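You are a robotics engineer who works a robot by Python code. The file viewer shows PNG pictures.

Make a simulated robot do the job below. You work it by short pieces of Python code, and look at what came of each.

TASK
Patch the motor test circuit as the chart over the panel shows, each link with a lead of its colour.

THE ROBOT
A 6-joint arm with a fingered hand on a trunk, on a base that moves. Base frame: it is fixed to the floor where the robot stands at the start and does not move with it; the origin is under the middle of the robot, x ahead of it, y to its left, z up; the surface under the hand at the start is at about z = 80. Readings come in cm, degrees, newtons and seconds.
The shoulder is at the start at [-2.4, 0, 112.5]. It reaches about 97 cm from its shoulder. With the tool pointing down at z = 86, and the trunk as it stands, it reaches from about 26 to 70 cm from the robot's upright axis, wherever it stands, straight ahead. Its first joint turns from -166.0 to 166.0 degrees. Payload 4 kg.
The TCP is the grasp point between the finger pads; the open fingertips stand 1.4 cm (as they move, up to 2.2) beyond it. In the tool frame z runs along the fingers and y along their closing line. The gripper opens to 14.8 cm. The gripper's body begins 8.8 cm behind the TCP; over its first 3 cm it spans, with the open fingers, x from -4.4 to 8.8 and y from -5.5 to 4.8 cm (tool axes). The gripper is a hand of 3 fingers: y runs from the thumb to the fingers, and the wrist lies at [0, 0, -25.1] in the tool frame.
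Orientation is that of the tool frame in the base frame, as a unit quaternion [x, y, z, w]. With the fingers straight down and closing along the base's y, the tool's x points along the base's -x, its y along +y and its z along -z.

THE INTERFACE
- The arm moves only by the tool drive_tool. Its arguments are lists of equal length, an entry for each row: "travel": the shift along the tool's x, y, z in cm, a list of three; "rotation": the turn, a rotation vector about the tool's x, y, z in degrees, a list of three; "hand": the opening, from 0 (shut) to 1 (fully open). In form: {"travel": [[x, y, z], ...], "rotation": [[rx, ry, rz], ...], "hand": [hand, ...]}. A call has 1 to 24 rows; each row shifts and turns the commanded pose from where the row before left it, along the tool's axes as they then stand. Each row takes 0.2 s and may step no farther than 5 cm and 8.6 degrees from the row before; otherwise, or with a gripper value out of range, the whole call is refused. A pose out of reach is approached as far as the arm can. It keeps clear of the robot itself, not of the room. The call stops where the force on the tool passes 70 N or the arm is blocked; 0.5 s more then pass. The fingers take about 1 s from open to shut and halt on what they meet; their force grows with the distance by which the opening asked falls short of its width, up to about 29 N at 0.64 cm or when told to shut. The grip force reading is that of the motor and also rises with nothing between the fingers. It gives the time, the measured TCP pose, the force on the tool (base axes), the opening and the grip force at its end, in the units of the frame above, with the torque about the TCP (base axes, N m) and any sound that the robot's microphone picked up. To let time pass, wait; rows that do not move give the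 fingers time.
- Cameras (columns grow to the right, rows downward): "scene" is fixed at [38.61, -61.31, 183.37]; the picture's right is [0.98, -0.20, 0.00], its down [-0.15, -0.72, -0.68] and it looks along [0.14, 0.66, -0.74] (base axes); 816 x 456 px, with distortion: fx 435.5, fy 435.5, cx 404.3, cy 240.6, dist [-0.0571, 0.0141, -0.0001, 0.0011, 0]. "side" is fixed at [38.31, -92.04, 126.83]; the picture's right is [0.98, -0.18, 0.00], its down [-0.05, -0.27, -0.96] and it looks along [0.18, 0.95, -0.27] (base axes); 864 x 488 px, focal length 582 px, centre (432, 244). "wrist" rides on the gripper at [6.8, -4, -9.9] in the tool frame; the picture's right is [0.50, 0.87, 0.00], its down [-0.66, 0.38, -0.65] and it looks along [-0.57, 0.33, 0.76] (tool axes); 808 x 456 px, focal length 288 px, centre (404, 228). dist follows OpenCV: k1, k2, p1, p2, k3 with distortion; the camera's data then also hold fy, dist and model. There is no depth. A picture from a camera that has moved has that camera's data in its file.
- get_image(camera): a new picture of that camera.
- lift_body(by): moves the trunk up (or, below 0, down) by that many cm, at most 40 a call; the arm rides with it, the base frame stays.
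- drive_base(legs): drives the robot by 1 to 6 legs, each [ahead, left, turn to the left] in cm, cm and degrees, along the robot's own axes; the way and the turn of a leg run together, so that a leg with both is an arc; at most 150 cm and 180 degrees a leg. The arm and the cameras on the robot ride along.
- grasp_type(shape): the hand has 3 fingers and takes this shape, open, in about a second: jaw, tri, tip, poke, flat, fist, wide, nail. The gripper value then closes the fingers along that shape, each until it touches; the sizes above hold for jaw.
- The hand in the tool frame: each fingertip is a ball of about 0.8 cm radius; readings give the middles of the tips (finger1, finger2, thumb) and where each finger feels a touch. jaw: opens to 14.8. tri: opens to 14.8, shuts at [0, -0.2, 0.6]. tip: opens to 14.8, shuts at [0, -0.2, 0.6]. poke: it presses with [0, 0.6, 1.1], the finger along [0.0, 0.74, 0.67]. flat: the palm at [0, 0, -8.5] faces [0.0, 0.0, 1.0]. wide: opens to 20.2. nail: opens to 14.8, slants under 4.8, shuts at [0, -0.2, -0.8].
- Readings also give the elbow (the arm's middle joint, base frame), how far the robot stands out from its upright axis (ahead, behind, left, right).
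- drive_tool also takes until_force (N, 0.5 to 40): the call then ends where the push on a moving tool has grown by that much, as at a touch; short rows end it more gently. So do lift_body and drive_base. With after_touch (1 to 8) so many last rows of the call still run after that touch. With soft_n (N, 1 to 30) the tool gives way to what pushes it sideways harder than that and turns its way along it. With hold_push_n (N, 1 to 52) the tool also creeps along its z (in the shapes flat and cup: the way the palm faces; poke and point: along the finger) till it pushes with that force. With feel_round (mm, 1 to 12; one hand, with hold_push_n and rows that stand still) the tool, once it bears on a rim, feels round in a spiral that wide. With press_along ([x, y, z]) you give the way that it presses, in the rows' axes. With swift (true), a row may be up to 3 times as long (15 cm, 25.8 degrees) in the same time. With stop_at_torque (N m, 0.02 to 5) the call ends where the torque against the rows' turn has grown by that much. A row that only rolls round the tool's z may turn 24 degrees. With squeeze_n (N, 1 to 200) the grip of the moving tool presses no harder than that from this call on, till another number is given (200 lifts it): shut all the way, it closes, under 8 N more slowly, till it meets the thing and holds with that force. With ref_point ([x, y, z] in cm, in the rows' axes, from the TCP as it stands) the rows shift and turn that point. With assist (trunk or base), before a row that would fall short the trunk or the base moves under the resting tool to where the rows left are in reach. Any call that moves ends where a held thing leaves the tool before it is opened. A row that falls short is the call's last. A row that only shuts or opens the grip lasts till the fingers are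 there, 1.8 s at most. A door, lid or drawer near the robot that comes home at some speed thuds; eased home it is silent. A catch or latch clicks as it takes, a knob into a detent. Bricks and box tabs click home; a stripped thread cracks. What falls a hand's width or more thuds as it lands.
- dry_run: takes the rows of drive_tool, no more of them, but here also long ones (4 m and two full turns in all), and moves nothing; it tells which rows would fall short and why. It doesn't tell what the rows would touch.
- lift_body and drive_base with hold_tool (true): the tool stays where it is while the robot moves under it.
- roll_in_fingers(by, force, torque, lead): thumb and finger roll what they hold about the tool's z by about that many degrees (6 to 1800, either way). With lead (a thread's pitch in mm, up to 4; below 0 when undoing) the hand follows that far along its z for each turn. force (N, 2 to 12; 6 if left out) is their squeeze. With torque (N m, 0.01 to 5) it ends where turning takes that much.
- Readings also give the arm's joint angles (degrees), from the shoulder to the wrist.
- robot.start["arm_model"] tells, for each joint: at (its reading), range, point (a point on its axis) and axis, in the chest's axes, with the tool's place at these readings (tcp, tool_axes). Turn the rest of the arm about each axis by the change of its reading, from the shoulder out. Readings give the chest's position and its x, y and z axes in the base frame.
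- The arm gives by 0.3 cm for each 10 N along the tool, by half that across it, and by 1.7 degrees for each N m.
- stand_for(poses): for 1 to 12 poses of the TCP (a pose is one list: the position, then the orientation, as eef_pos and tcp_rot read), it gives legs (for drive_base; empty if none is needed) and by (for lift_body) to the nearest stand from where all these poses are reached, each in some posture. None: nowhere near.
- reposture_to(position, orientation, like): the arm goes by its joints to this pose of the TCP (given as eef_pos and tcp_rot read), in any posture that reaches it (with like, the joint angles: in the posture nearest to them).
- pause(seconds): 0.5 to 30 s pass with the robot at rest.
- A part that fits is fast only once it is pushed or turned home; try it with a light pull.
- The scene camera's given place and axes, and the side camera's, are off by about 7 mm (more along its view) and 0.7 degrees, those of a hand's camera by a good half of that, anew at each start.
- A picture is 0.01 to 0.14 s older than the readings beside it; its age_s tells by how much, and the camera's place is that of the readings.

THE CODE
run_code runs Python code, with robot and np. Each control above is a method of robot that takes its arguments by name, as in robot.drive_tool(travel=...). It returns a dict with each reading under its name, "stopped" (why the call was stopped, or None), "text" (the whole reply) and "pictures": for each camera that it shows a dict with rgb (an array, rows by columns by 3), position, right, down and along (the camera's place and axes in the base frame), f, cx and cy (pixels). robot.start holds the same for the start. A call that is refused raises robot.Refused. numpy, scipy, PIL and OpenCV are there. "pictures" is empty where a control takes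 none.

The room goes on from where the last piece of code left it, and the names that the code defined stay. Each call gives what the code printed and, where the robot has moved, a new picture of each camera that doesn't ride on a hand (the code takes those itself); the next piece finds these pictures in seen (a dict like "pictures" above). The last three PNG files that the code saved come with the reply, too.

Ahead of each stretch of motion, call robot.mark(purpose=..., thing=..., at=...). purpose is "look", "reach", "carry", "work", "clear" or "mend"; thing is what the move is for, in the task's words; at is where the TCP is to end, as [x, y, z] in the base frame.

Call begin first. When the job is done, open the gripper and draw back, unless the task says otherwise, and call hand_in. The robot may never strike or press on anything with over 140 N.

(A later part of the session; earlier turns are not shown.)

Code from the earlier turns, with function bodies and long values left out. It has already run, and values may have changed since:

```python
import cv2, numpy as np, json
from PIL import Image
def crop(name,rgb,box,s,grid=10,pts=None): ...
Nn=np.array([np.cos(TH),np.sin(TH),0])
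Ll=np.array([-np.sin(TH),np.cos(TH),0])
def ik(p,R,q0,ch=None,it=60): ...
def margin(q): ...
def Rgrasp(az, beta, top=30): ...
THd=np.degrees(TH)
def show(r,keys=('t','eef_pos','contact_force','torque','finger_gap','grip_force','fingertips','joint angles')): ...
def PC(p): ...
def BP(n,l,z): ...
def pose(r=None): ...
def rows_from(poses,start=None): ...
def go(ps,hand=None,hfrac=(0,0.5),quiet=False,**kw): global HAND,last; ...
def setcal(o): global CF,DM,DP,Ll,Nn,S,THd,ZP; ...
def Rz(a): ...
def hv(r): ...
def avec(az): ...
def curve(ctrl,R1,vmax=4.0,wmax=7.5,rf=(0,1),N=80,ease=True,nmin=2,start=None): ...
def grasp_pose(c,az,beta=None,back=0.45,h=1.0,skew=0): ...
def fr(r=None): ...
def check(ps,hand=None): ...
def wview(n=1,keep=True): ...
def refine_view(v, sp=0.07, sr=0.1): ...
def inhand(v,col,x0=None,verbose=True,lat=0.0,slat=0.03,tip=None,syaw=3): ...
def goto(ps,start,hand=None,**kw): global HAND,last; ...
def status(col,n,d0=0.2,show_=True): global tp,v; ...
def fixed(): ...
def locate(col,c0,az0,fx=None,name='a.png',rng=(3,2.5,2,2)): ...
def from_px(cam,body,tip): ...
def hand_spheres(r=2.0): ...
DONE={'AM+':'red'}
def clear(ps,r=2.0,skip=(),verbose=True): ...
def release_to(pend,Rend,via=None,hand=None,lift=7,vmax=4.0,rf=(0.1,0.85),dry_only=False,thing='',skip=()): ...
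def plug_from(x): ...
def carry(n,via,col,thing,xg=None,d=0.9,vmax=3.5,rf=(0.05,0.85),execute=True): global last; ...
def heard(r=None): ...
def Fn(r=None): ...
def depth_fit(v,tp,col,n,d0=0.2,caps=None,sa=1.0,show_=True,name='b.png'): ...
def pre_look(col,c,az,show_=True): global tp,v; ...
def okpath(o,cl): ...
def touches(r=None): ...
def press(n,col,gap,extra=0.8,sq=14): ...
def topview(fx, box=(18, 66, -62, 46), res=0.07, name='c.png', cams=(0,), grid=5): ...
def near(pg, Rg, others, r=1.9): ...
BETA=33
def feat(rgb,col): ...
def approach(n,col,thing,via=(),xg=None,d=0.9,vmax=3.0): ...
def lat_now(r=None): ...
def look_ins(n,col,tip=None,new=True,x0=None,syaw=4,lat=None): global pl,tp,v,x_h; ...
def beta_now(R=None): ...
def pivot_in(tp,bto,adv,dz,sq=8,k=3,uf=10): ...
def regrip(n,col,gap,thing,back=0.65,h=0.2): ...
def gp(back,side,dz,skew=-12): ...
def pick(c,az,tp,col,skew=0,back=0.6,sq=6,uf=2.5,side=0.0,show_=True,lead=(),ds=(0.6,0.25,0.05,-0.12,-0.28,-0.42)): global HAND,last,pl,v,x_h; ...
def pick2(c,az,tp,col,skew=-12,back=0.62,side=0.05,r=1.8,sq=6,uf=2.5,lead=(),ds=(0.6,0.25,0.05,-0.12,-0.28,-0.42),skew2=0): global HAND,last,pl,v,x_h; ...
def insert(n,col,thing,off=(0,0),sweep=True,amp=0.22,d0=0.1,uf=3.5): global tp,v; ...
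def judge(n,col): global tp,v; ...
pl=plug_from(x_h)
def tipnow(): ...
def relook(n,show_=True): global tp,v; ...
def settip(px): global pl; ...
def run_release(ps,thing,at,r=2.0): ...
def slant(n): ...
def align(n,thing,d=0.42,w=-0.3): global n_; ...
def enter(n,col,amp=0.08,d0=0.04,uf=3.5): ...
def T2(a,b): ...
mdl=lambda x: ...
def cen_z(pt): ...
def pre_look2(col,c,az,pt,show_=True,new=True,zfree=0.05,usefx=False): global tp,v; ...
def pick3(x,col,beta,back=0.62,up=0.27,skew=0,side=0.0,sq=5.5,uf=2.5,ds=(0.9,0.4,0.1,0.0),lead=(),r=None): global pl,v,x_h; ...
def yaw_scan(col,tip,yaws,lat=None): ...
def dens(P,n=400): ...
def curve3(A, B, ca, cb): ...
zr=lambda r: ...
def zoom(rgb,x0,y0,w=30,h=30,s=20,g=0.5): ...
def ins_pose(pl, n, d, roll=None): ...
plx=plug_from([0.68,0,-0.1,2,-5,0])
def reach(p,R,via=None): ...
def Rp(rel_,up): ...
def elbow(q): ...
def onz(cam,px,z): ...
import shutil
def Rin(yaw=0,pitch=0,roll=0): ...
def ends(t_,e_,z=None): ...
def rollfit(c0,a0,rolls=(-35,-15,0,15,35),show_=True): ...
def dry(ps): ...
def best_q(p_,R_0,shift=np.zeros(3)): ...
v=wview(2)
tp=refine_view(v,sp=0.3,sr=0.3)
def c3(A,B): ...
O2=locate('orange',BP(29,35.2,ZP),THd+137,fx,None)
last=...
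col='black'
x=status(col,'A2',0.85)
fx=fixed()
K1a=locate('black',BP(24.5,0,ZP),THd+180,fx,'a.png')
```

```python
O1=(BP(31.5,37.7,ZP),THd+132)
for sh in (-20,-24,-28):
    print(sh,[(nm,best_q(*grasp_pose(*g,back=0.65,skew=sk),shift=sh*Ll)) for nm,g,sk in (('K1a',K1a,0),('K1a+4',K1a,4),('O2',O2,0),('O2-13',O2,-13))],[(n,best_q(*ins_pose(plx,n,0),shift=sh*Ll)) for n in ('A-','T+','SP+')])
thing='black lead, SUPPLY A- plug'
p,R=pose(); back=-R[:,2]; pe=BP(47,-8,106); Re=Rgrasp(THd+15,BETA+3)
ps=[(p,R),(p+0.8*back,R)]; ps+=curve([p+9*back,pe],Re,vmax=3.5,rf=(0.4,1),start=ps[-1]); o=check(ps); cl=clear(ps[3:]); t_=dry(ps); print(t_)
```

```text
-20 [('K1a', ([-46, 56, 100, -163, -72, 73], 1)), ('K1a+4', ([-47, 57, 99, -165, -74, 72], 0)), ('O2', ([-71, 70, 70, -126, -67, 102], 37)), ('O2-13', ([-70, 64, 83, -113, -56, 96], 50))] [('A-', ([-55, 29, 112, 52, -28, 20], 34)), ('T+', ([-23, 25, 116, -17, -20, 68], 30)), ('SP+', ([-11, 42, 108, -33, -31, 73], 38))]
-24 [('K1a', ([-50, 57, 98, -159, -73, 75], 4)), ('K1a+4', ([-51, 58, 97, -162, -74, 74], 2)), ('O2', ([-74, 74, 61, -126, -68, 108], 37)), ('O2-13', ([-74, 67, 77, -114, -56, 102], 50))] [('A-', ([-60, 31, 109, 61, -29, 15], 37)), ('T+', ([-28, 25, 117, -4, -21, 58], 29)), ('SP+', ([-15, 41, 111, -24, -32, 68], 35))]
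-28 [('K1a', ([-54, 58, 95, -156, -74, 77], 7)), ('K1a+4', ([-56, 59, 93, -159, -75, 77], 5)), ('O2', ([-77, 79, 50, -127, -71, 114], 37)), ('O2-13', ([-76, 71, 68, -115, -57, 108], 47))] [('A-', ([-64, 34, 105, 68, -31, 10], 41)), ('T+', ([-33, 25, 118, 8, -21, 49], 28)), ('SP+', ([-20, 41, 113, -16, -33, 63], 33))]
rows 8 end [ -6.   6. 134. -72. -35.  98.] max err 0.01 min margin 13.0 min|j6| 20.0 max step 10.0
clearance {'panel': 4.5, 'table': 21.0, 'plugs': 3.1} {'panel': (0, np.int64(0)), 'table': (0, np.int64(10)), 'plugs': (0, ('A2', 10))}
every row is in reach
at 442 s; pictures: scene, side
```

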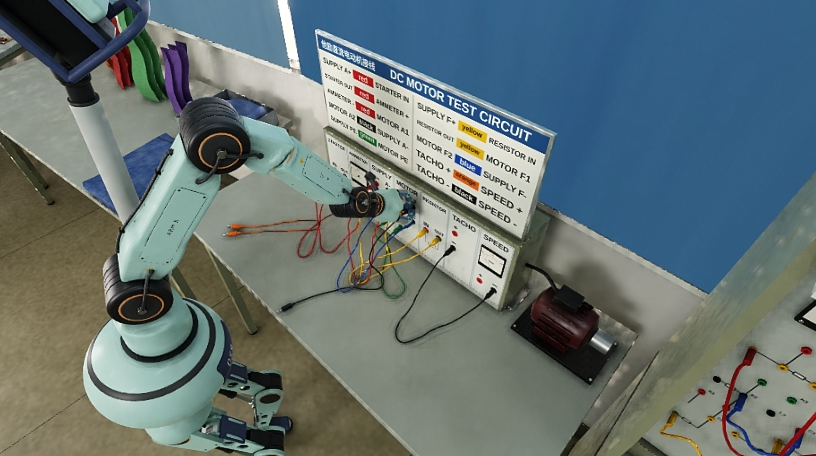

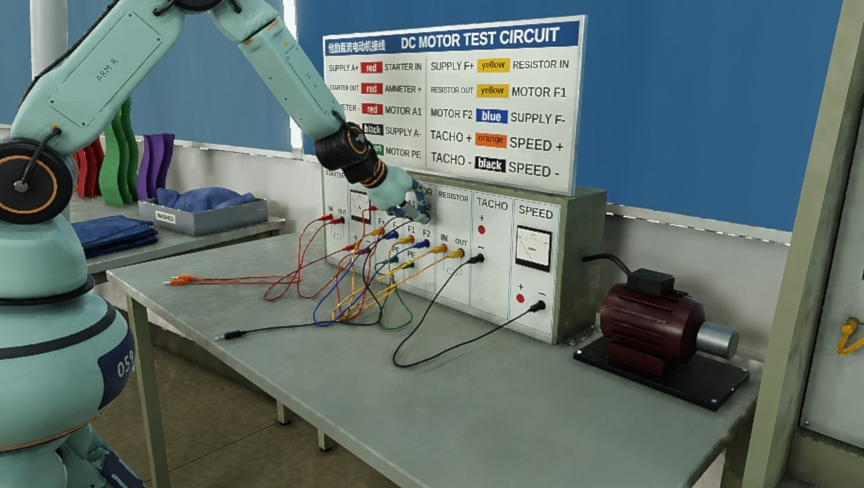

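```python
p,R=pose(); back=-R[:,2]; pe=BP(45,-6,105); Re=Rgrasp(THd+45,BETA+3)
ps=[(p,R),(p+0.8*back,R)]; ps+=curve([p+9*back,pe],Re,vmax=3.5,rf=(0.3,1),start=ps[-1]); o=check(ps); cl=clear(ps[3:]); t_=dry(ps); print(t_)
q=o[-1,:6]; good=True
for sh in np.linspace(0,-27,7):
    q,e=ik(pe-sh*Ll,Re,q); print(round(sh),q.round(),round(margin(q))); good&=margin(q)>4 and e<0.1 and abs(q[4])>12
if good and okpath(o,cl) and 'short' not in t_:
    robot.mark(purpose='reach',thing=thing,at=grasp_pose(*K1a)[0].tolist())
    go(ps,[hv(1.55),hv(1.7)]+[hv(2.0)]*(len(ps)-2))
    d=-27*Ll; last=robot.drive_base(legs=[[float(d[0]),float(d[1]),0]],hold_tool=True); show(last); print(PC(pose()[0]),[l for l in last['text'].split('\n') if 'robot x' in l])
    fx=fixed(); K1a=locate('black',*K1a,fx,'a.png'); print(best_q(*grasp_pose(*K1a,back=0.65)))
    crop('b.png',fx[1]['rgb'],(290,190,470,345),7)
```

```text
rows 11 end [   1.   15.  123. -106.  -56.  103.] max err 0.01 min margin 24.0 min|j6| 20.0 max step 17.0
clearance {'panel': 4.4, 'table': 20.7, 'plugs': 2.8} {'panel': (0, np.int64(0)), 'table': (0, np.int64(10)), 'plugs': (0, ('A2', 10))}
every row is in reach
0 [   1.   15.  123. -106.  -56.  103.] 24
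-4 [  -5.   12.  127. -101.  -52.  102.] 20
-9 [-11.  10. 131. -95. -48. 100.] 16
-14 [-18.   8. 134. -88. -43.  99.] 13
-18 [-26.   8. 136. -81. -39.  96.] 11
-22 [-34.   8. 136. -72. -35.  93.] 11
-27 [-42.   9. 136. -61. -30.  89.] 11
stopped: None | t=444.8 eef_pos=[40.29, 20.39, 105.03] contact_force=[-1.0, 0.1, 0.5] torque=[-0.02, 0.03, 0.02] finger_gap=2.41 grip_force=0.1 fingertips=[[1.66, 1.04, 0.59], [-1.7, 1.05, 0.54], [0.06, -1.97, 0.62]] joint angles=[1.3, 14.4, 0.0, 122.8, -106.4, -56.4, 103.4]
    ["joints allow a turn about the tool's z of: [70.0, -270.0]"]
stopped: None | t=450.7 eef_pos=[40.39, 20.25, 105.0] contact_force=[0.3, 0.2, 0.0] torque=[0.01, 0.02, 0.02] finger_gap=2.41 grip_force=0.0 fingertips=[[1.66, 1.04, 0.59], [-1.7, 1.05, 0.54], [0.06, -1.97, 0.62]] joint angles=[-41.5, 8.2, 0.0, 136.4, -62.2, -30.5, 89.6]
[ 44.75  -6.22 105.  ] ['robot x, y, heading: [14.19, -20.83, -0.0]']
plug at [20.57 12.8  80.6 ] panel [24.2  -1.12 80.6 ] az 201.6 rel 167.1 {'n': 50, 'of': 50, 'inl': 50, 'mad': 0.22}
([-53, 58, 96, -157, -73, 77], 7)
at 451 s; pictures: scene, side, a.png, b.png
```

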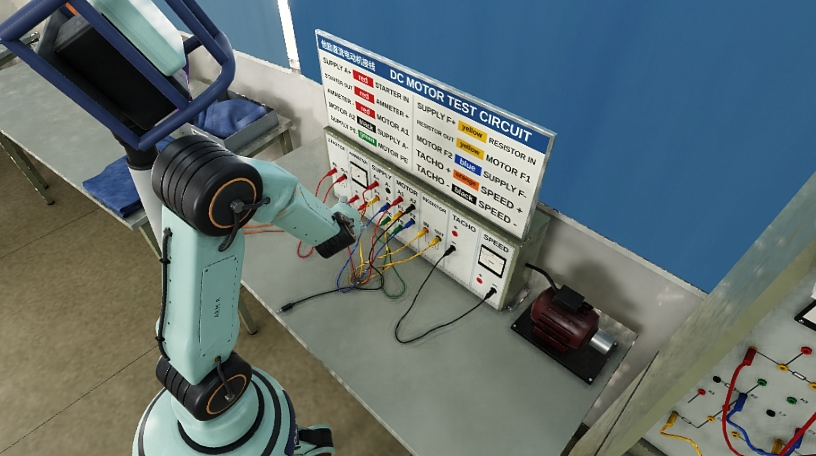

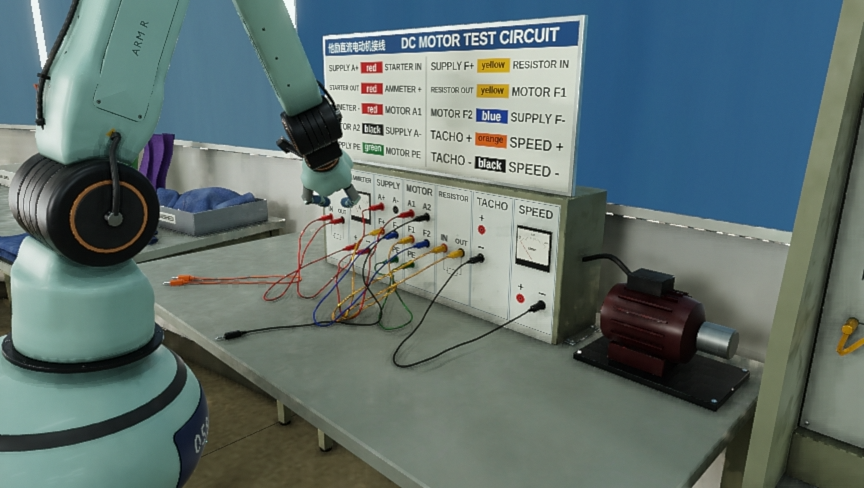

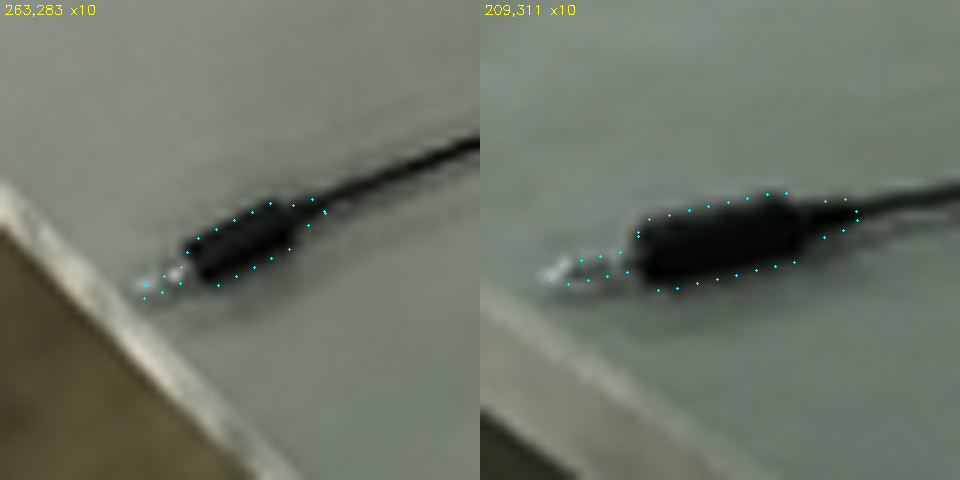

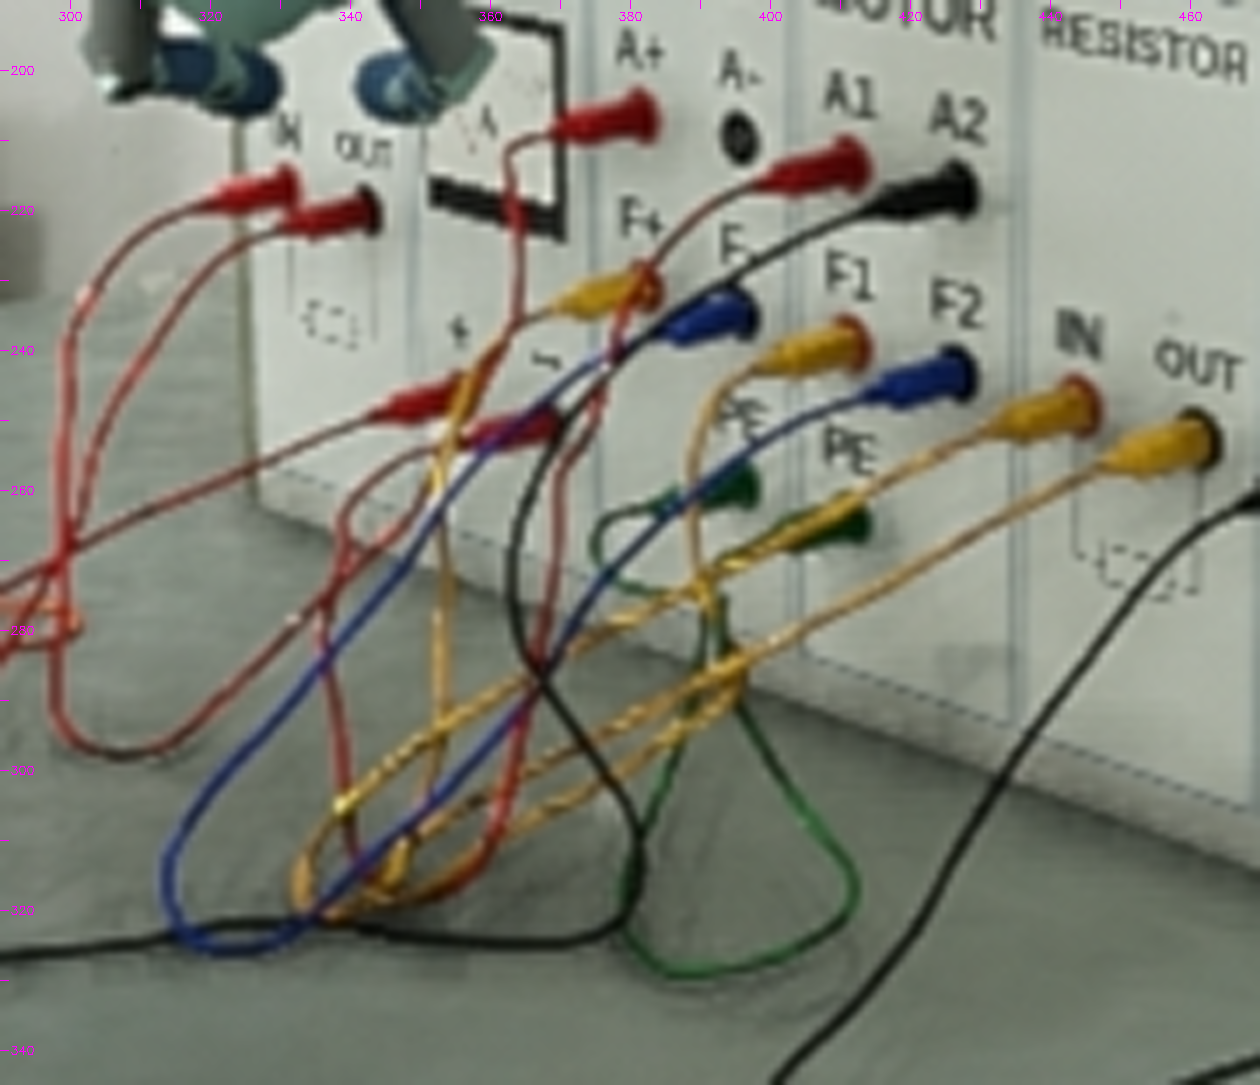

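```python
c,az=K1a; pg,Rg=grasp_pose(c,az,back=0.65); pre=pg+[0,0,1.6]-0.3*avec(az)
ps=curve([BP(38,-3,104),BP(25,-1,98),pre],Rg,vmax=3.5,wmax=8.2,rf=(0,0.8)); o=check(ps); cl=clear(ps); t_=dry(ps); print(t_)
if okpath(o,cl) and 'short' not in t_:
    go(ps,hv(2.0)); c,az=pre_look(col,c,az); Image.fromarray(zoom(v['rgb'],330,150,100,100,8,0.6)).save('a.png')
```

```text
rows 19 end [ -53.   56.   97. -157.  -75.   77.] max err 0.0 min margin 7.0 min|j6| 33.0 max step 12.0
clearance {'panel': 10.8, 'table': 1.6, 'plugs': 7.2} {'panel': (15, np.int64(33)), 'table': (18, np.int64(10)), 'plugs': (17, ('A1', 33))}
every row is in reach
stopped: None | t=454.9 eef_pos=[21.59, 13.2, 83.44] contact_force=[0.1, 0.4, -0.9] torque=[-0.02, -0.01, 0.0] finger_gap=2.41 grip_force=0.0 fingertips=[[1.66, 1.04, 0.59], [-1.7, 1.05, 0.54], [0.06, -1.97, 0.62]] joint angles=[-53.2, 56.2, 0.0, 96.8, -156.9, -74.4, 76.9]
    ["joints allow a turn about the tool's z of: [90.0, -250.0]"]
wrist fit [ 20.51  12.91 203.39] {'n': 23, 'of': 59, 'inl': 23, 'mad': 0.23} moved by [-0.05  0.11] 1.7
at 455 s; pictures: scene, side, b.png, a.png
```

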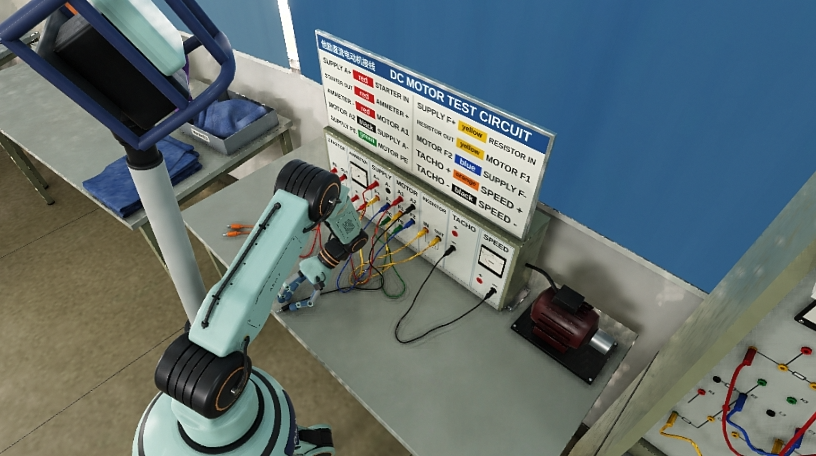

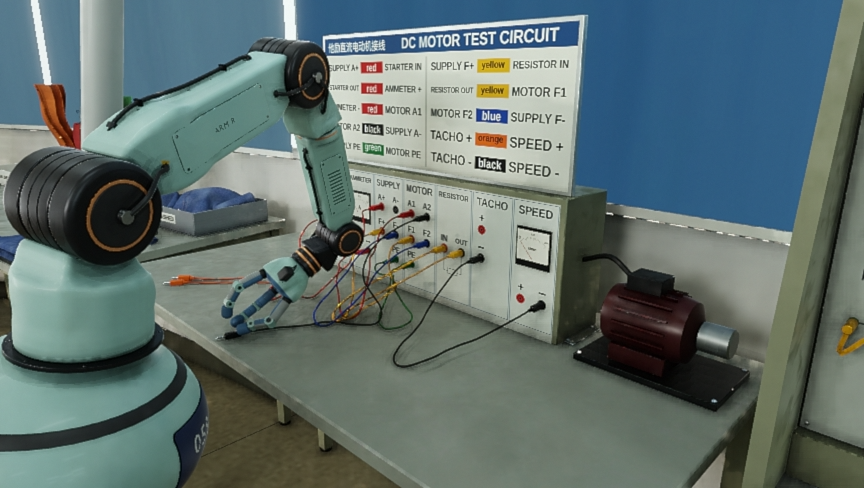

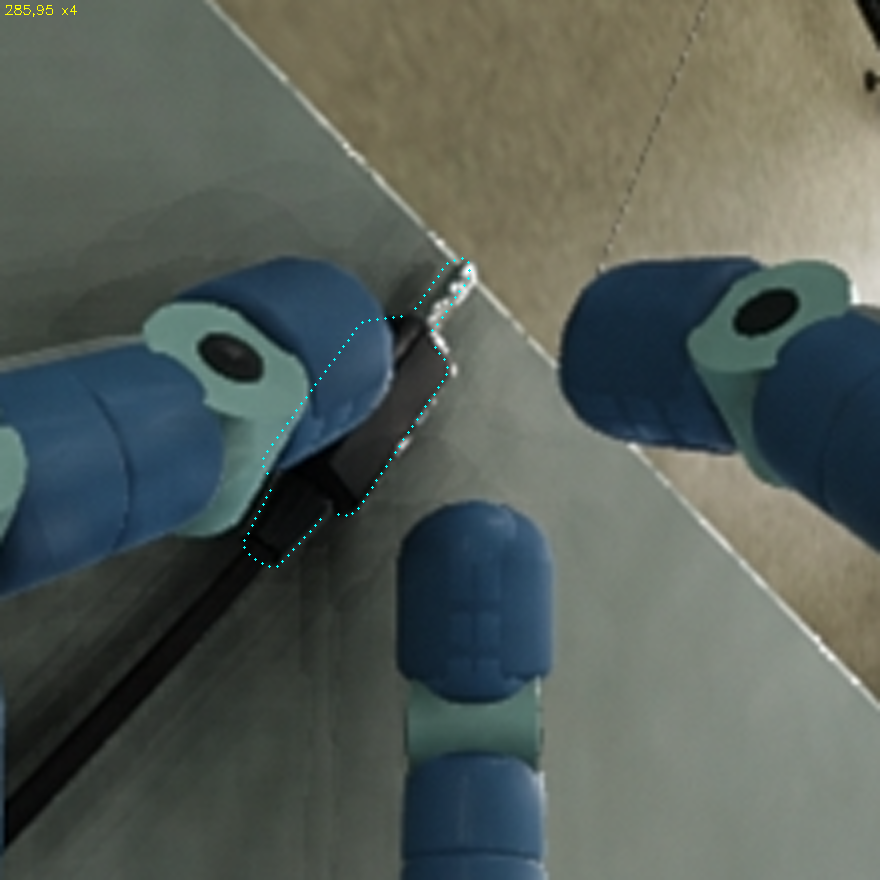

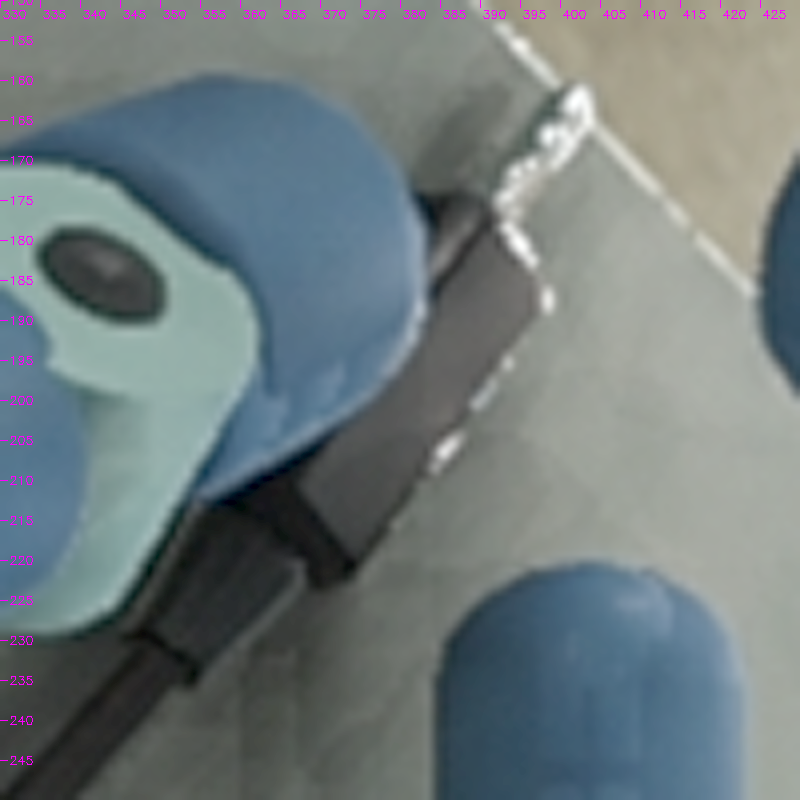

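```python
c2,a2=ends((403.3,161.2),(350,232.6)); a2%=360
print(pick((c+c2)/2,(az+a2)/2,tp,col,skew=0,back=0.6,side=0.0,sq=5.5))
ROLL=0
p,R=pose(); pi_,Ri=ins_pose(plug_from([0.7,0,-0.1,0,-7,0]),'A-',1.1)
ps=[(p+[0,0,0.15],R),(p+[0,0,0.9],R)]
ps+=curve([p+[0,0,5],BP(24,-17,86),BP(28,-30,96),BP(44,-14,110),pi_-9*Nn+[0,0,2]-1*Ll,pi_],Ri,vmax=3.3,wmax=8.0,rf=(0.05,0.88),start=ps[-1])
print(np.array([np.r_[PC(q),np.degrees(np.arctan2(r_[:,2]@Ll,r_[:,2]@Nn))] for q,r_ in ps]).round(1)); o=check(ps); cl=clear(ps[2:],r=1.4); t_=dry(ps); print(t_)
```

```text
len 5.59 az -158.6 centre [20.43 12.92 80.6 ]
stopped: None | t=457.9 eef_pos=[21.21, 13.14, 81.7] contact_force=[0.0, 0.5, 0.5] torque=[-0.01, 0.0, 0.0] finger_gap=1.38 grip_force=2.9 fingertips=[[0.94, 0.51, 0.41], [-1.24, 0.84, 0.51], [-0.08, -1.25, 0.54]] joint angles=[-53.5, 58.6, 0.0, 95.5, -157.2, -73.6, 76.7]
    ['mean force: [0.16, 0.34, 0.9]', 'touch: [-, [-0.85, 0.29, 0.5], [-0.34, -0.97, 0.62]]', "joints allow a turn about the tool's z of: [90.0, -250.0]", 'a touch in row 6; it went on from row 7']
TCP over plan -0.28 tips z [82.38 80.87 80.83] r [1.07 1.5  1.25] [None, [-0.85, 0.29, 0.5], [-0.34, -0.97, 0.62]]
in hand [ 0.65 -0.   -0.13  0.43 -5.3   0.83] {'n': 13, 'of': 34, 'inl': 13, 'mad': 0.07}
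True
[[ 24.9  -1.2  81.9 167.8]
 [ 24.9  -1.2  82.6 167.8]
 [ 24.9  -1.9  83.8 166.5]
 [ 24.9  -3.   84.5 159. ]
 [ 25.   -4.6  85.2 151.5]
 [ 25.1  -6.3  86.  143.9]
 [ 25.4  -8.2  86.9 136.4]
 [ 25.8 -10.1  87.8 128.8]
 [ 26.4 -12.   88.9 121.2]
 [ 27.2 -13.6  90.2 113.6]
 [ 28.2 -15.   91.5 105.9]
 [ 29.4 -16.   92.9  98.2]
 [ 30.8 -16.7  94.3  90.5]
 [ 32.4 -17.   95.8  82.7]
 [ 34.1 -16.9  97.2  74.8]
 [ 36.  -16.5  98.6  66.9]
 [ 38.  -15.6  99.8  59. ]
 [ 40.1 -14.5 100.8  51. ]
 [ 42.2 -13.  101.6  42.9]
 [ 44.4 -11.4 102.1  34.8]
 [ 46.6  -9.7 102.4  26.7]
 [ 48.7  -7.9 102.4  18.5]
 [ 50.9  -6.2 102.2  10.3]
 [ 52.9  -4.6 101.7   2.1]
 [ 55.5  -3.  100.9  -0. ]
 [ 58.4  -1.8 100.   -0. ]
 [ 59.8  -1.6  99.6  -0. ]]
rows 27 end [-62.  32. 108.  67. -28.   9.] max err 0.02 min margin 5.0 min|j6| 22.0 max step 30.0
clearance {'panel': 2.6, 'table': 2.0, 'plugs': 1.9} {'panel': (24, np.int64(0)), 'table': (0, np.int64(10)), 'plugs': (24, ('A+', 22))}
would fall short: row 12, 13 (row 12: the arm would meet the robot's body; short by 2.4 cm and 7.0 degrees; another posture of the arm reaches the last pose; with assist the robot looks for a place from which the rows are in reach)
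at 458 s; pictures: scene, side, a.png
```

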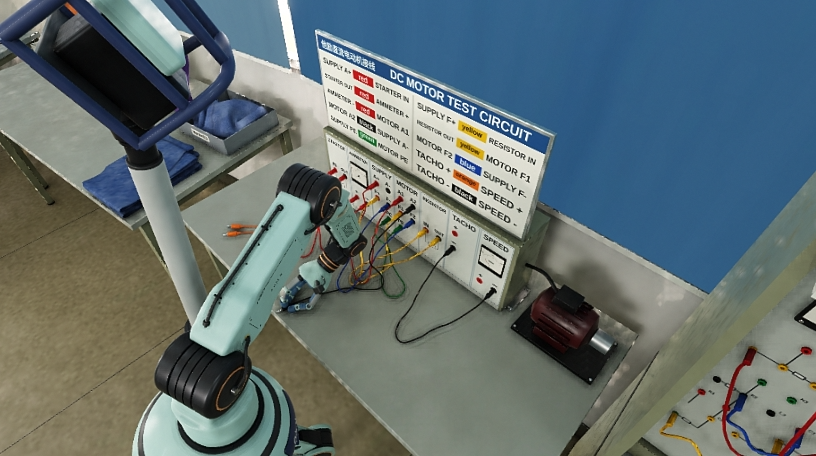

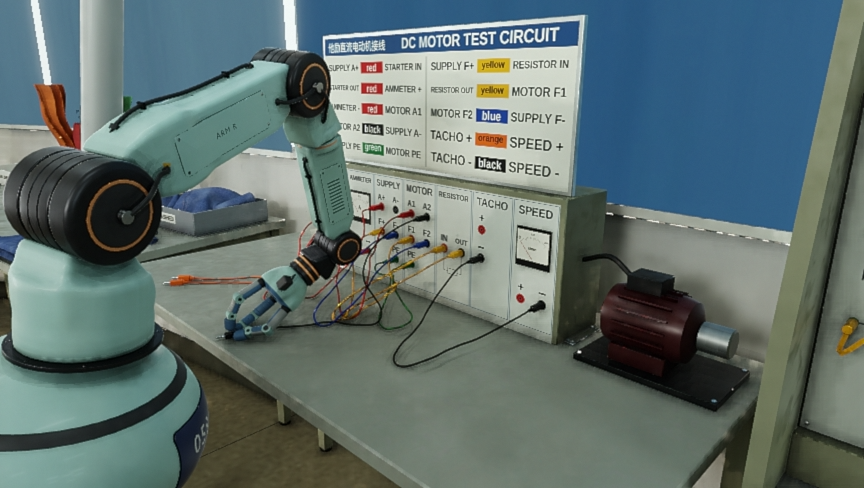

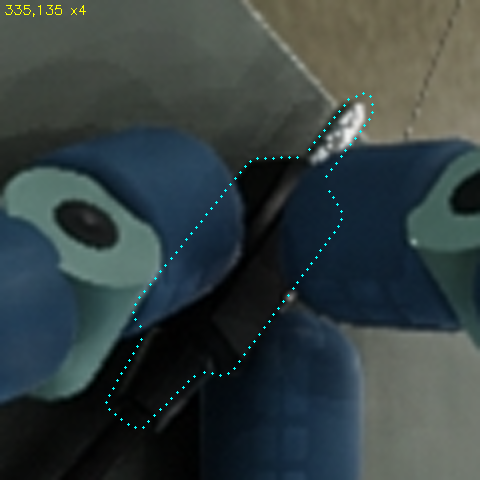

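```python
base_ps=ps[:17:2]
def tryp(pp,Rr):
    tr,ro=rows_from(base_ps+[(BP(50,-10,101),Rgrasp(THd+25,36)),(pp,Rr)]); t=robot.dry_run(travel=tr,rotation=ro,hand=[0.3]*len(tr))['text'].split('\n')[0]
    return 'ok' if 'short' not in t else t[:70]
for pt in (-4,-8,-12):
    print(pt,[(d,tryp(*ins_pose(plug_from([0.7,0,-0.1,0,pt,0]),'A-',d))) for d in (6,1.1,-1.6)])
```

```text
-4 [(6, 'ok'), (1.1, 'ok'), (-1.6, 'ok')]
-8 [(6, 'ok'), (1.1, 'ok'), (-1.6, 'ok')]
-12 [(6, 'ok'), (1.1, 'ok'), (-1.6, 'ok')]
at 458 s; pictures: scene, side
```

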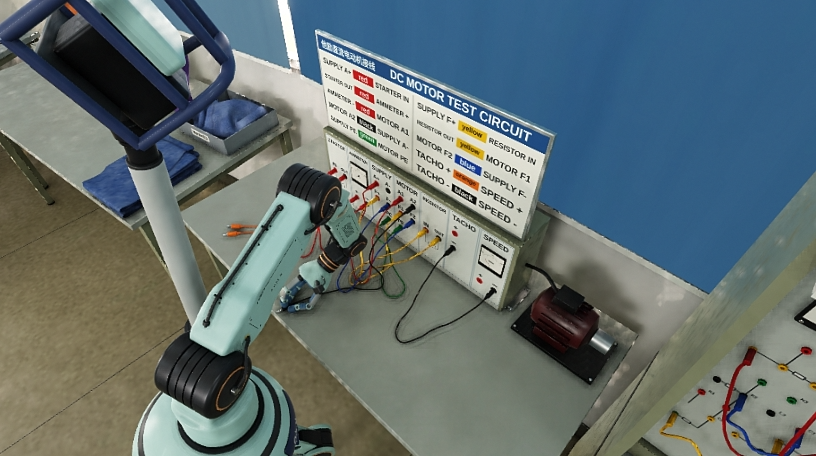

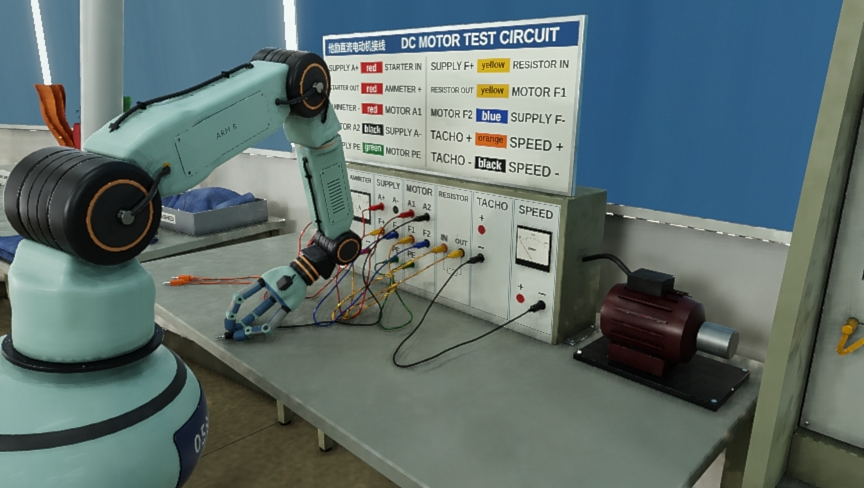

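```python
def dry2(ps):
    qs=ps if len(ps)<=24 else ps[:2*(len(ps)-24):2]+ps[2*(len(ps)-24):]
    tr,ro=rows_from(qs); return robot.dry_run(travel=tr,rotation=ro,hand=[0.3]*len(tr))['text'].split('\n')[0]
for rf1 in (0.94,0.97,1.0):
    ps=[(p+[0,0,0.15],R),(p+[0,0,0.9],R)]
    ps+=curve([p+[0,0,5],BP(24,-17,86),BP(29,-31,96),BP(46,-14,109),pi_-8*Nn+[0,0,1.2]-1.5*Ll,pi_],Ri,vmax=3.0,wmax=7.5,rf=(0.05,rf1),start=ps[-1])
    o=check(ps); cl=clear(ps[2:],r=1.4); t_=dry2(ps); print(rf1,t_)
    if 'short' not in t_: break
print(np.array([np.r_[PC(q),np.degrees(np.arctan2(r_[:,2]@Ll,r_[:,2]@Nn))] for q,r_ in ps[-10:]]).round(1))
if o[:,6].max()<0.1 and o[:,7].min()>2 and cl['plugs']>0.4 and cl['panel']>1.5 and 'short' not in t_:
    robot.mark(purpose='carry',thing=thing,at=pi_.tolist()); go(ps); print(fr())
    x_h=np.array([0.7,0,-0.1,0,-8,0]); look_ins('A-',col); Image.fromarray(v['rgb']).save('a.png')
```

```text
rows 27 end [-62.  31. 108.  67. -28.   9.] max err 0.02 min margin 7.0 min|j6| 21.0 max step 30.0
clearance {'panel': 2.6, 'table': 2.0, 'plugs': 1.9} {'panel': (24, np.int64(0)), 'table': (0, np.int64(10)), 'plugs': (24, ('A+', 22))}
0.94 every row is in reach
[[ 41.7 -14.5 100.5  57.4]
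 [ 43.9 -13.  101.2  49.8]
 [ 46.1 -11.3 101.7  42.1]
 [ 48.3  -9.5 101.9  34.4]
 [ 50.3  -7.6 101.8  26.7]
 [ 52.4  -5.9 101.6  19. ]
 [ 54.3  -4.3 101.1  11.2]
 [ 56.2  -3.  100.5   3.4]
 [ 58.5  -1.9  99.9  -0. ]
 [ 59.8  -1.6  99.6  -0. ]]
stopped: None | t=464.2 eef_pos=[50.34, 32.42, 99.67] contact_force=[0.5, 1.4, 0.6] torque=[-0.03, 0.01, -0.02] finger_gap=1.07 grip_force=1.9 fingertips=[[0.64, 0.46, 0.38], [-1.18, 0.77, 0.56], [0.06, -1.32, 0.58]] joint angles=[-62.4, 31.4, 0.0, 108.0, 67.8, -28.0, 8.2]
    ['touch: [-, [-0.84, 0.32, 0.59], [-0.34, -0.82, 0.54]]', "joints allow a turn about the tool's z of: [160.0, -180.0]"]
(array([0.79, 1.41, 1.32]), array([0.38, 0.56, 0.58]))
['AM-', 'A-', 'F-', 'SPE']
view shift [-0.04 -0.04  0.02  0.07  0.01 -0.01] res px 0.15
lat -0.04 in hand [ 0.79 -0.03 -0.    1.01 -8.73 -1.03] axis height at pinch -0.13 {'n': 25, 'of': 33, 'inl': 25, 'mad': 0.06}
tip - socket (n,l,z) [-0.97 -0.24  0.26] axis [1.   0.01 0.03] tip px [432.64 157.1 ]
at 464 s; pictures: scene, side, b.png, a.png
```

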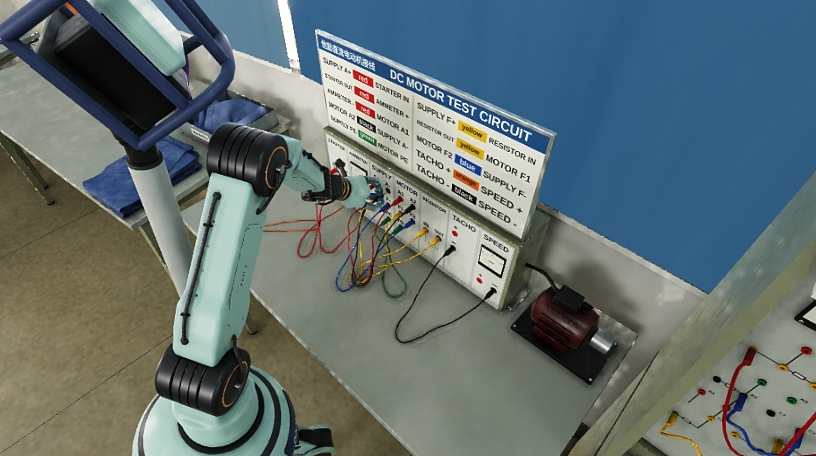

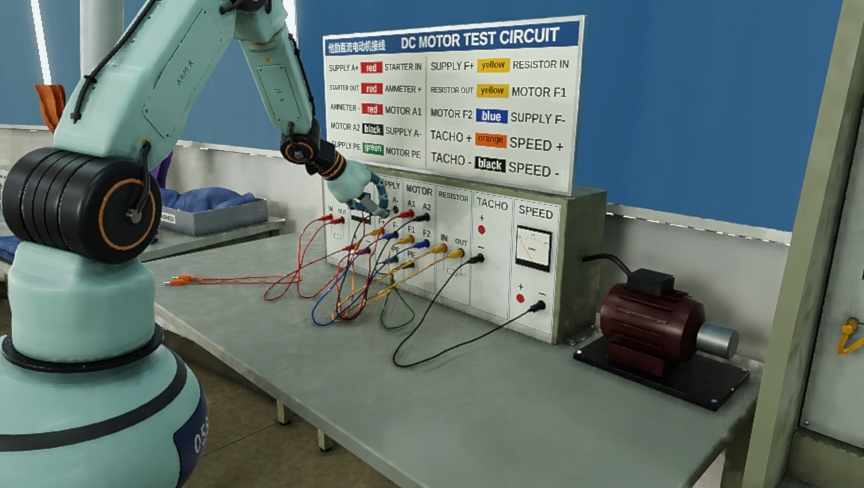

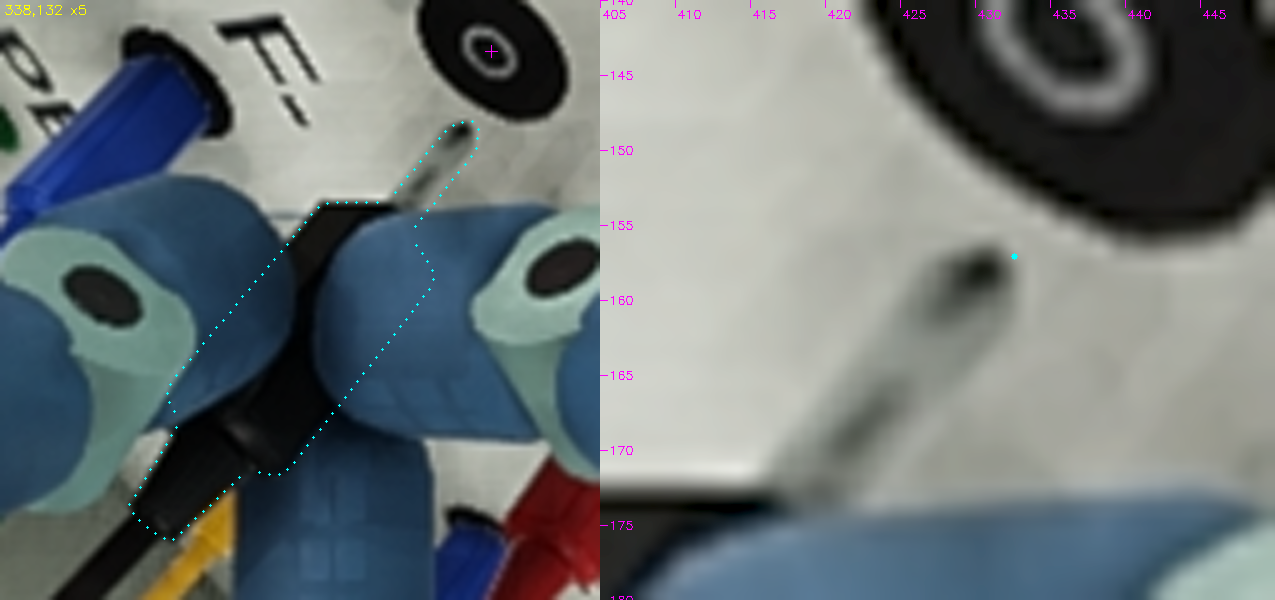

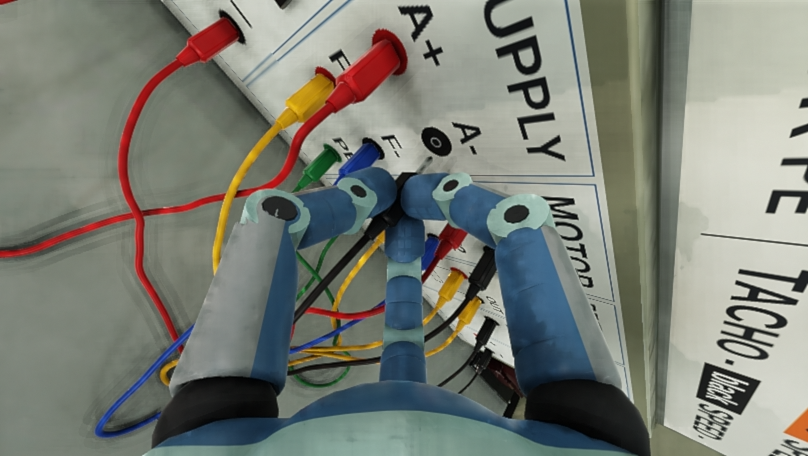

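```python
look_ins('A-',col,tip=(431.8,156.7),new=False,x0=x_h)
shutil.copy('b.png','a.png')
o=check([ins_pose(pl,'A-',d) for d in (0.5,0,-0.6,-1.6)]); clear([ins_pose(pl,'A-',-0.6)],r=1.4)
if np.abs(o[:,4]).min()>8: align('A-',thing)
```

```text
lat -0.04 in hand [ 0.8  -0.03 -0.03  1.36 -8.49 -1.6 ] axis height at pinch -0.15 {'n': 26, 'of': 33, 'inl': 25, 'mad': 0.14}
tip - socket (n,l,z) [-0.97 -0.23  0.22] axis [1.   0.02 0.02] tip px [431.94 156.88]
rows 4 end [-61.  34. 101.  77. -26.  -2.] max err 0.01 min margin 42.0 min|j6| 26.0 max step 7.0
clearance {'panel': 1.0, 'table': 17.8, 'plugs': 1.1} {'panel': (0, np.int64(0)), 'table': (0, np.int64(20)), 'plugs': (0, ('A+', 23))}
stopped: None | t=465.1 eef_pos=[50.54, 33.18, 99.82] contact_force=[-0.5, 0.3, 0.0] torque=[-0.02, 0.01, 0.0] finger_gap=1.11 grip_force=2.5 fingertips=[[0.75, 0.38, 0.32], [-1.18, 0.77, 0.56], [0.06, -1.32, 0.58]] joint angles=[-62.5, 32.0, 0.0, 105.7, 72.9, -27.1, 3.7]
    ['touch: [-, [-0.9, 0.29, 0.57], [-0.29, -0.8, 0.52]]', "joints allow a turn about the tool's z of: [170.0, -170.0]"]
view shift [-0.06  0.02 -0.02  0.05 -0.   -0.02] res px 0.15
tip by the old estimate [-0.39  0.19  0.23] px [431.94 156.88] hole px [433.92 155.34] target seen True
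at 465 s; pictures: scene, side, a.png, b.png
```

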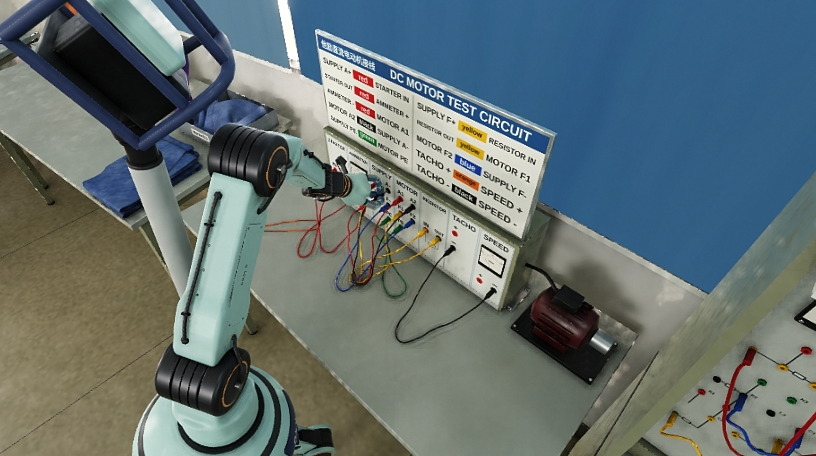

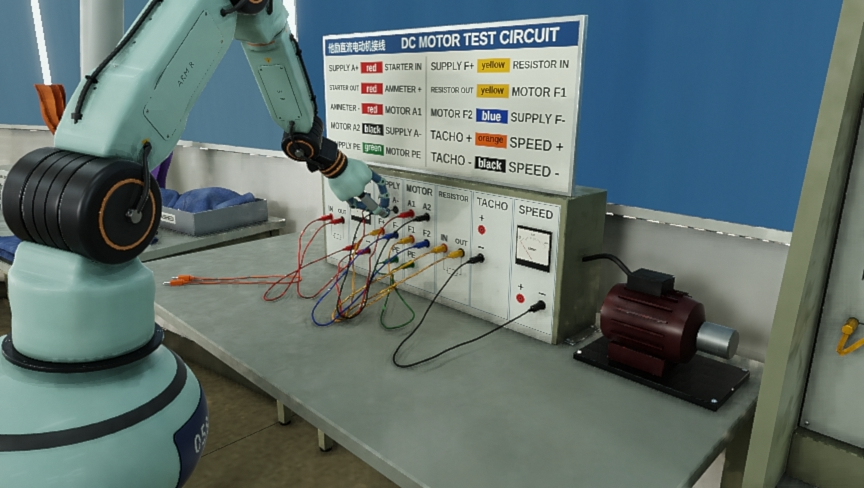

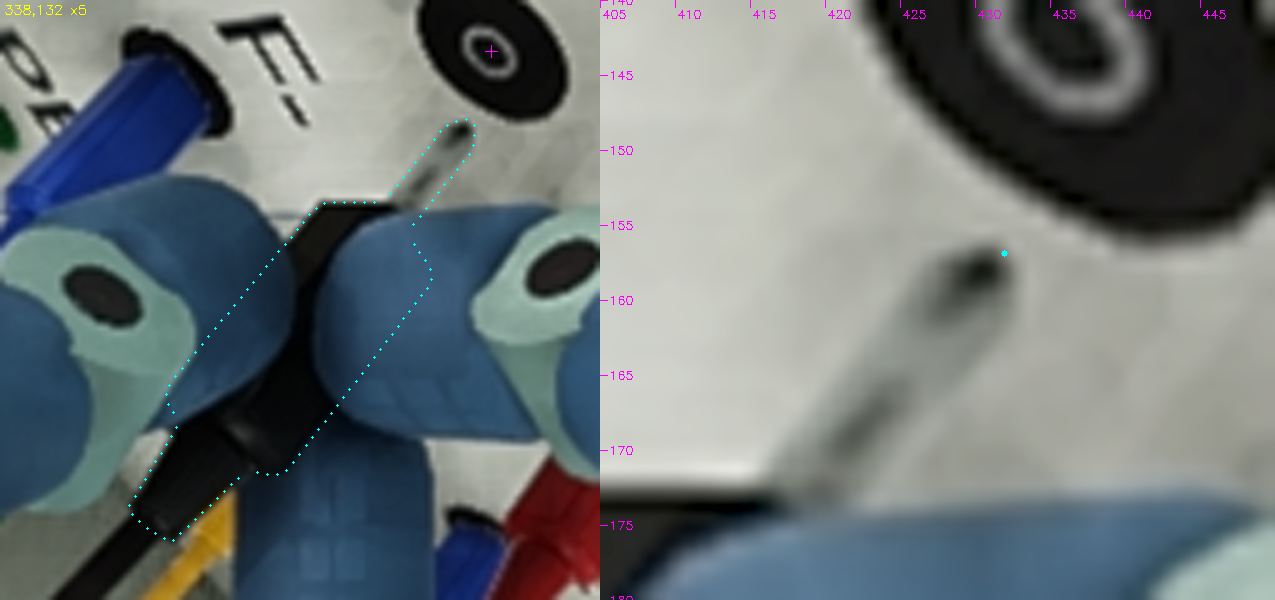

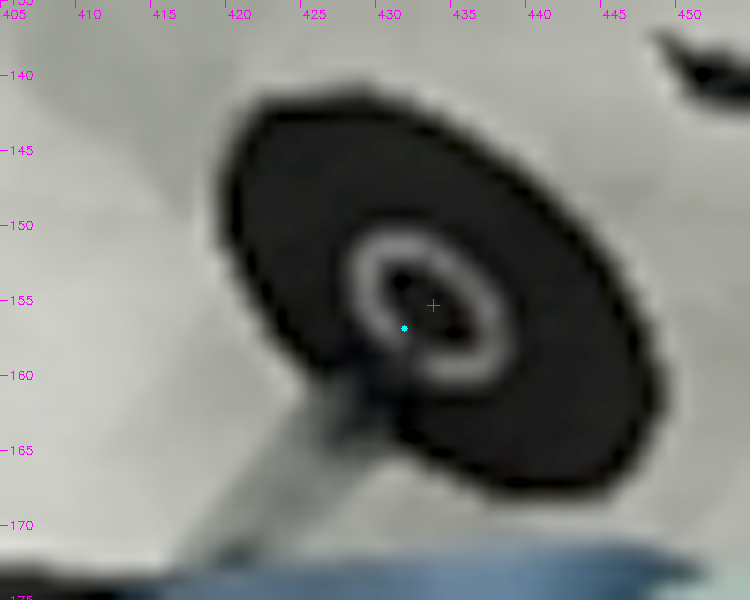

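```python
settip((432.0,158.0))
ok,x=enter('A-',col,amp=0.06,d0=0.03)
```

```text
tip shift [-0.03 -0.05  0.  ]
stopped: None | t=466.7 eef_pos=[51.29, 33.49, 99.43] contact_force=[-1.7, -1.0, -0.2] torque=[-0.01, 0.03, 0.05] finger_gap=1.11 grip_force=2.7 fingertips=[[0.75, 0.38, 0.32], [-1.24, 0.67, 0.58], [0.06, -1.32, 0.58]] joint angles=[-61.9, 32.9, 0.0, 104.2, 73.3, -26.5, 2.7]
    ['touch: [-, [-0.89, 0.25, 0.54], [-0.3, -0.8, 0.67]]', "joints allow a turn about the tool's z of: [170.0, -170.0]"]
view shift [-0.02  0.02  0.04  0.09  0.   -0.01] res px 0.12
tip by the old estimate [0.38 0.08 0.08]
gap, yaw, pitch, roll, dl, dz [ 1.21 -0.3  -1.61 -1.48  0.    0.  ] {'n': 25, 'of': 31, 'inl': 24, 'mad': 0.16}
by the hole: centre [ 0.84 -0.11 -0.15] axis at pinch (left,up) [-0.12 -0.3 ] yaw,pitch [ 0.6 -9.7] lat reading -0.02
entered [-1.97  0.14 -0.2 ]
at 467 s; pictures: scene, side, b.png
```

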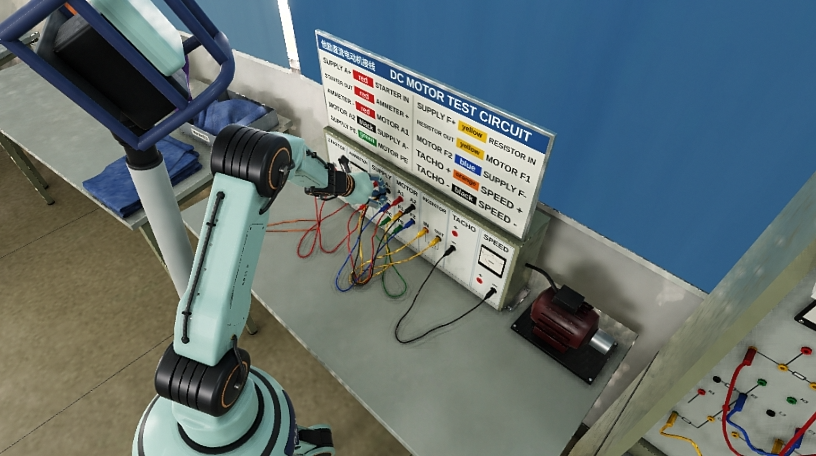

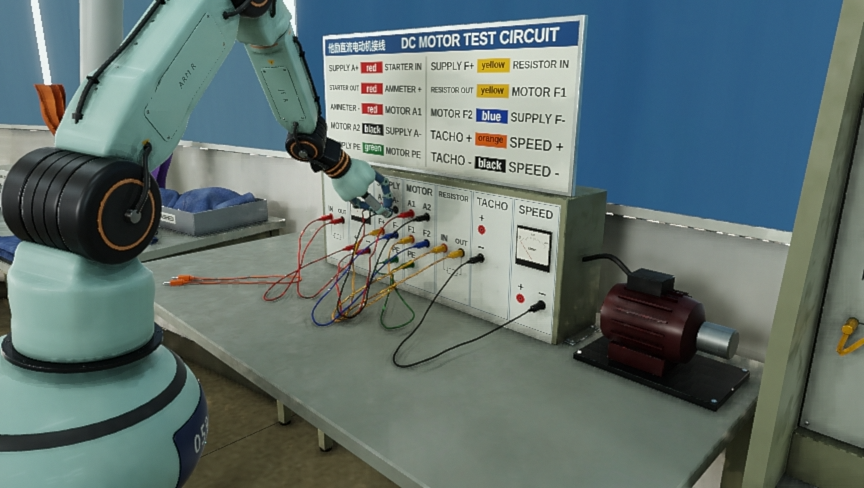

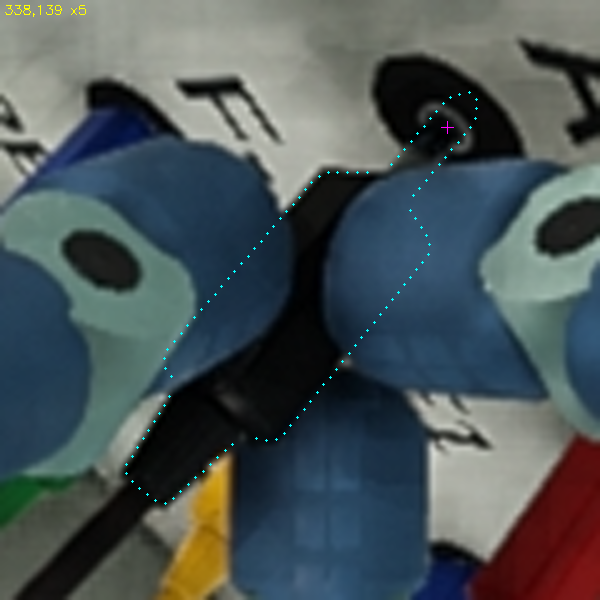

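```python
pivot_in(tp,38,0.45,-0.05,sq=8); x=status(col,'A-',0.85); print(Fn(),last['touch'])
```

```text
stopped: None | t=467.6 eef_pos=[51.66, 33.74, 99.4] contact_force=[-2.5, -1.4, 1.4] torque=[-0.01, 0.01, 0.0] finger_gap=1.12 grip_force=8.4 fingertips=[[0.51, 0.26, 0.22], [-1.05, 0.76, 0.48], [0.02, -1.26, 0.48]] joint angles=[-62.1, 33.7, 0.0, 104.9, 66.3, -28.8, 9.5]
    ['touch: [[0.36, 0.2, 1.11], [-0.91, 0.34, 0.48], [-0.33, -0.66, 0.51]]', "joints allow a turn about the tool's z of: [160.0, -180.0]"]
beta 38.4
view shift [-0.01  0.01  0.    0.01  0.    0.  ] res px 0.0
TCP-socket [-2.94  0.13  1.09] F(n,l,z) [-2.85  0.26  1.4 ] r [0.57 1.3  1.26]
gap, yaw, pitch, roll, dl, dz [ 0.77  0.03 -0.35 11.49  0.01  0.01] {'n': 23, 'of': 32, 'inl': 23, 'mad': 0.08}
[-2.85  0.26  1.4 ] [[0.36, 0.2, 1.11], [-0.91, 0.34, 0.48], [-0.33, -0.66, 0.51]]
at 468 s; pictures: scene, side, b.png
```

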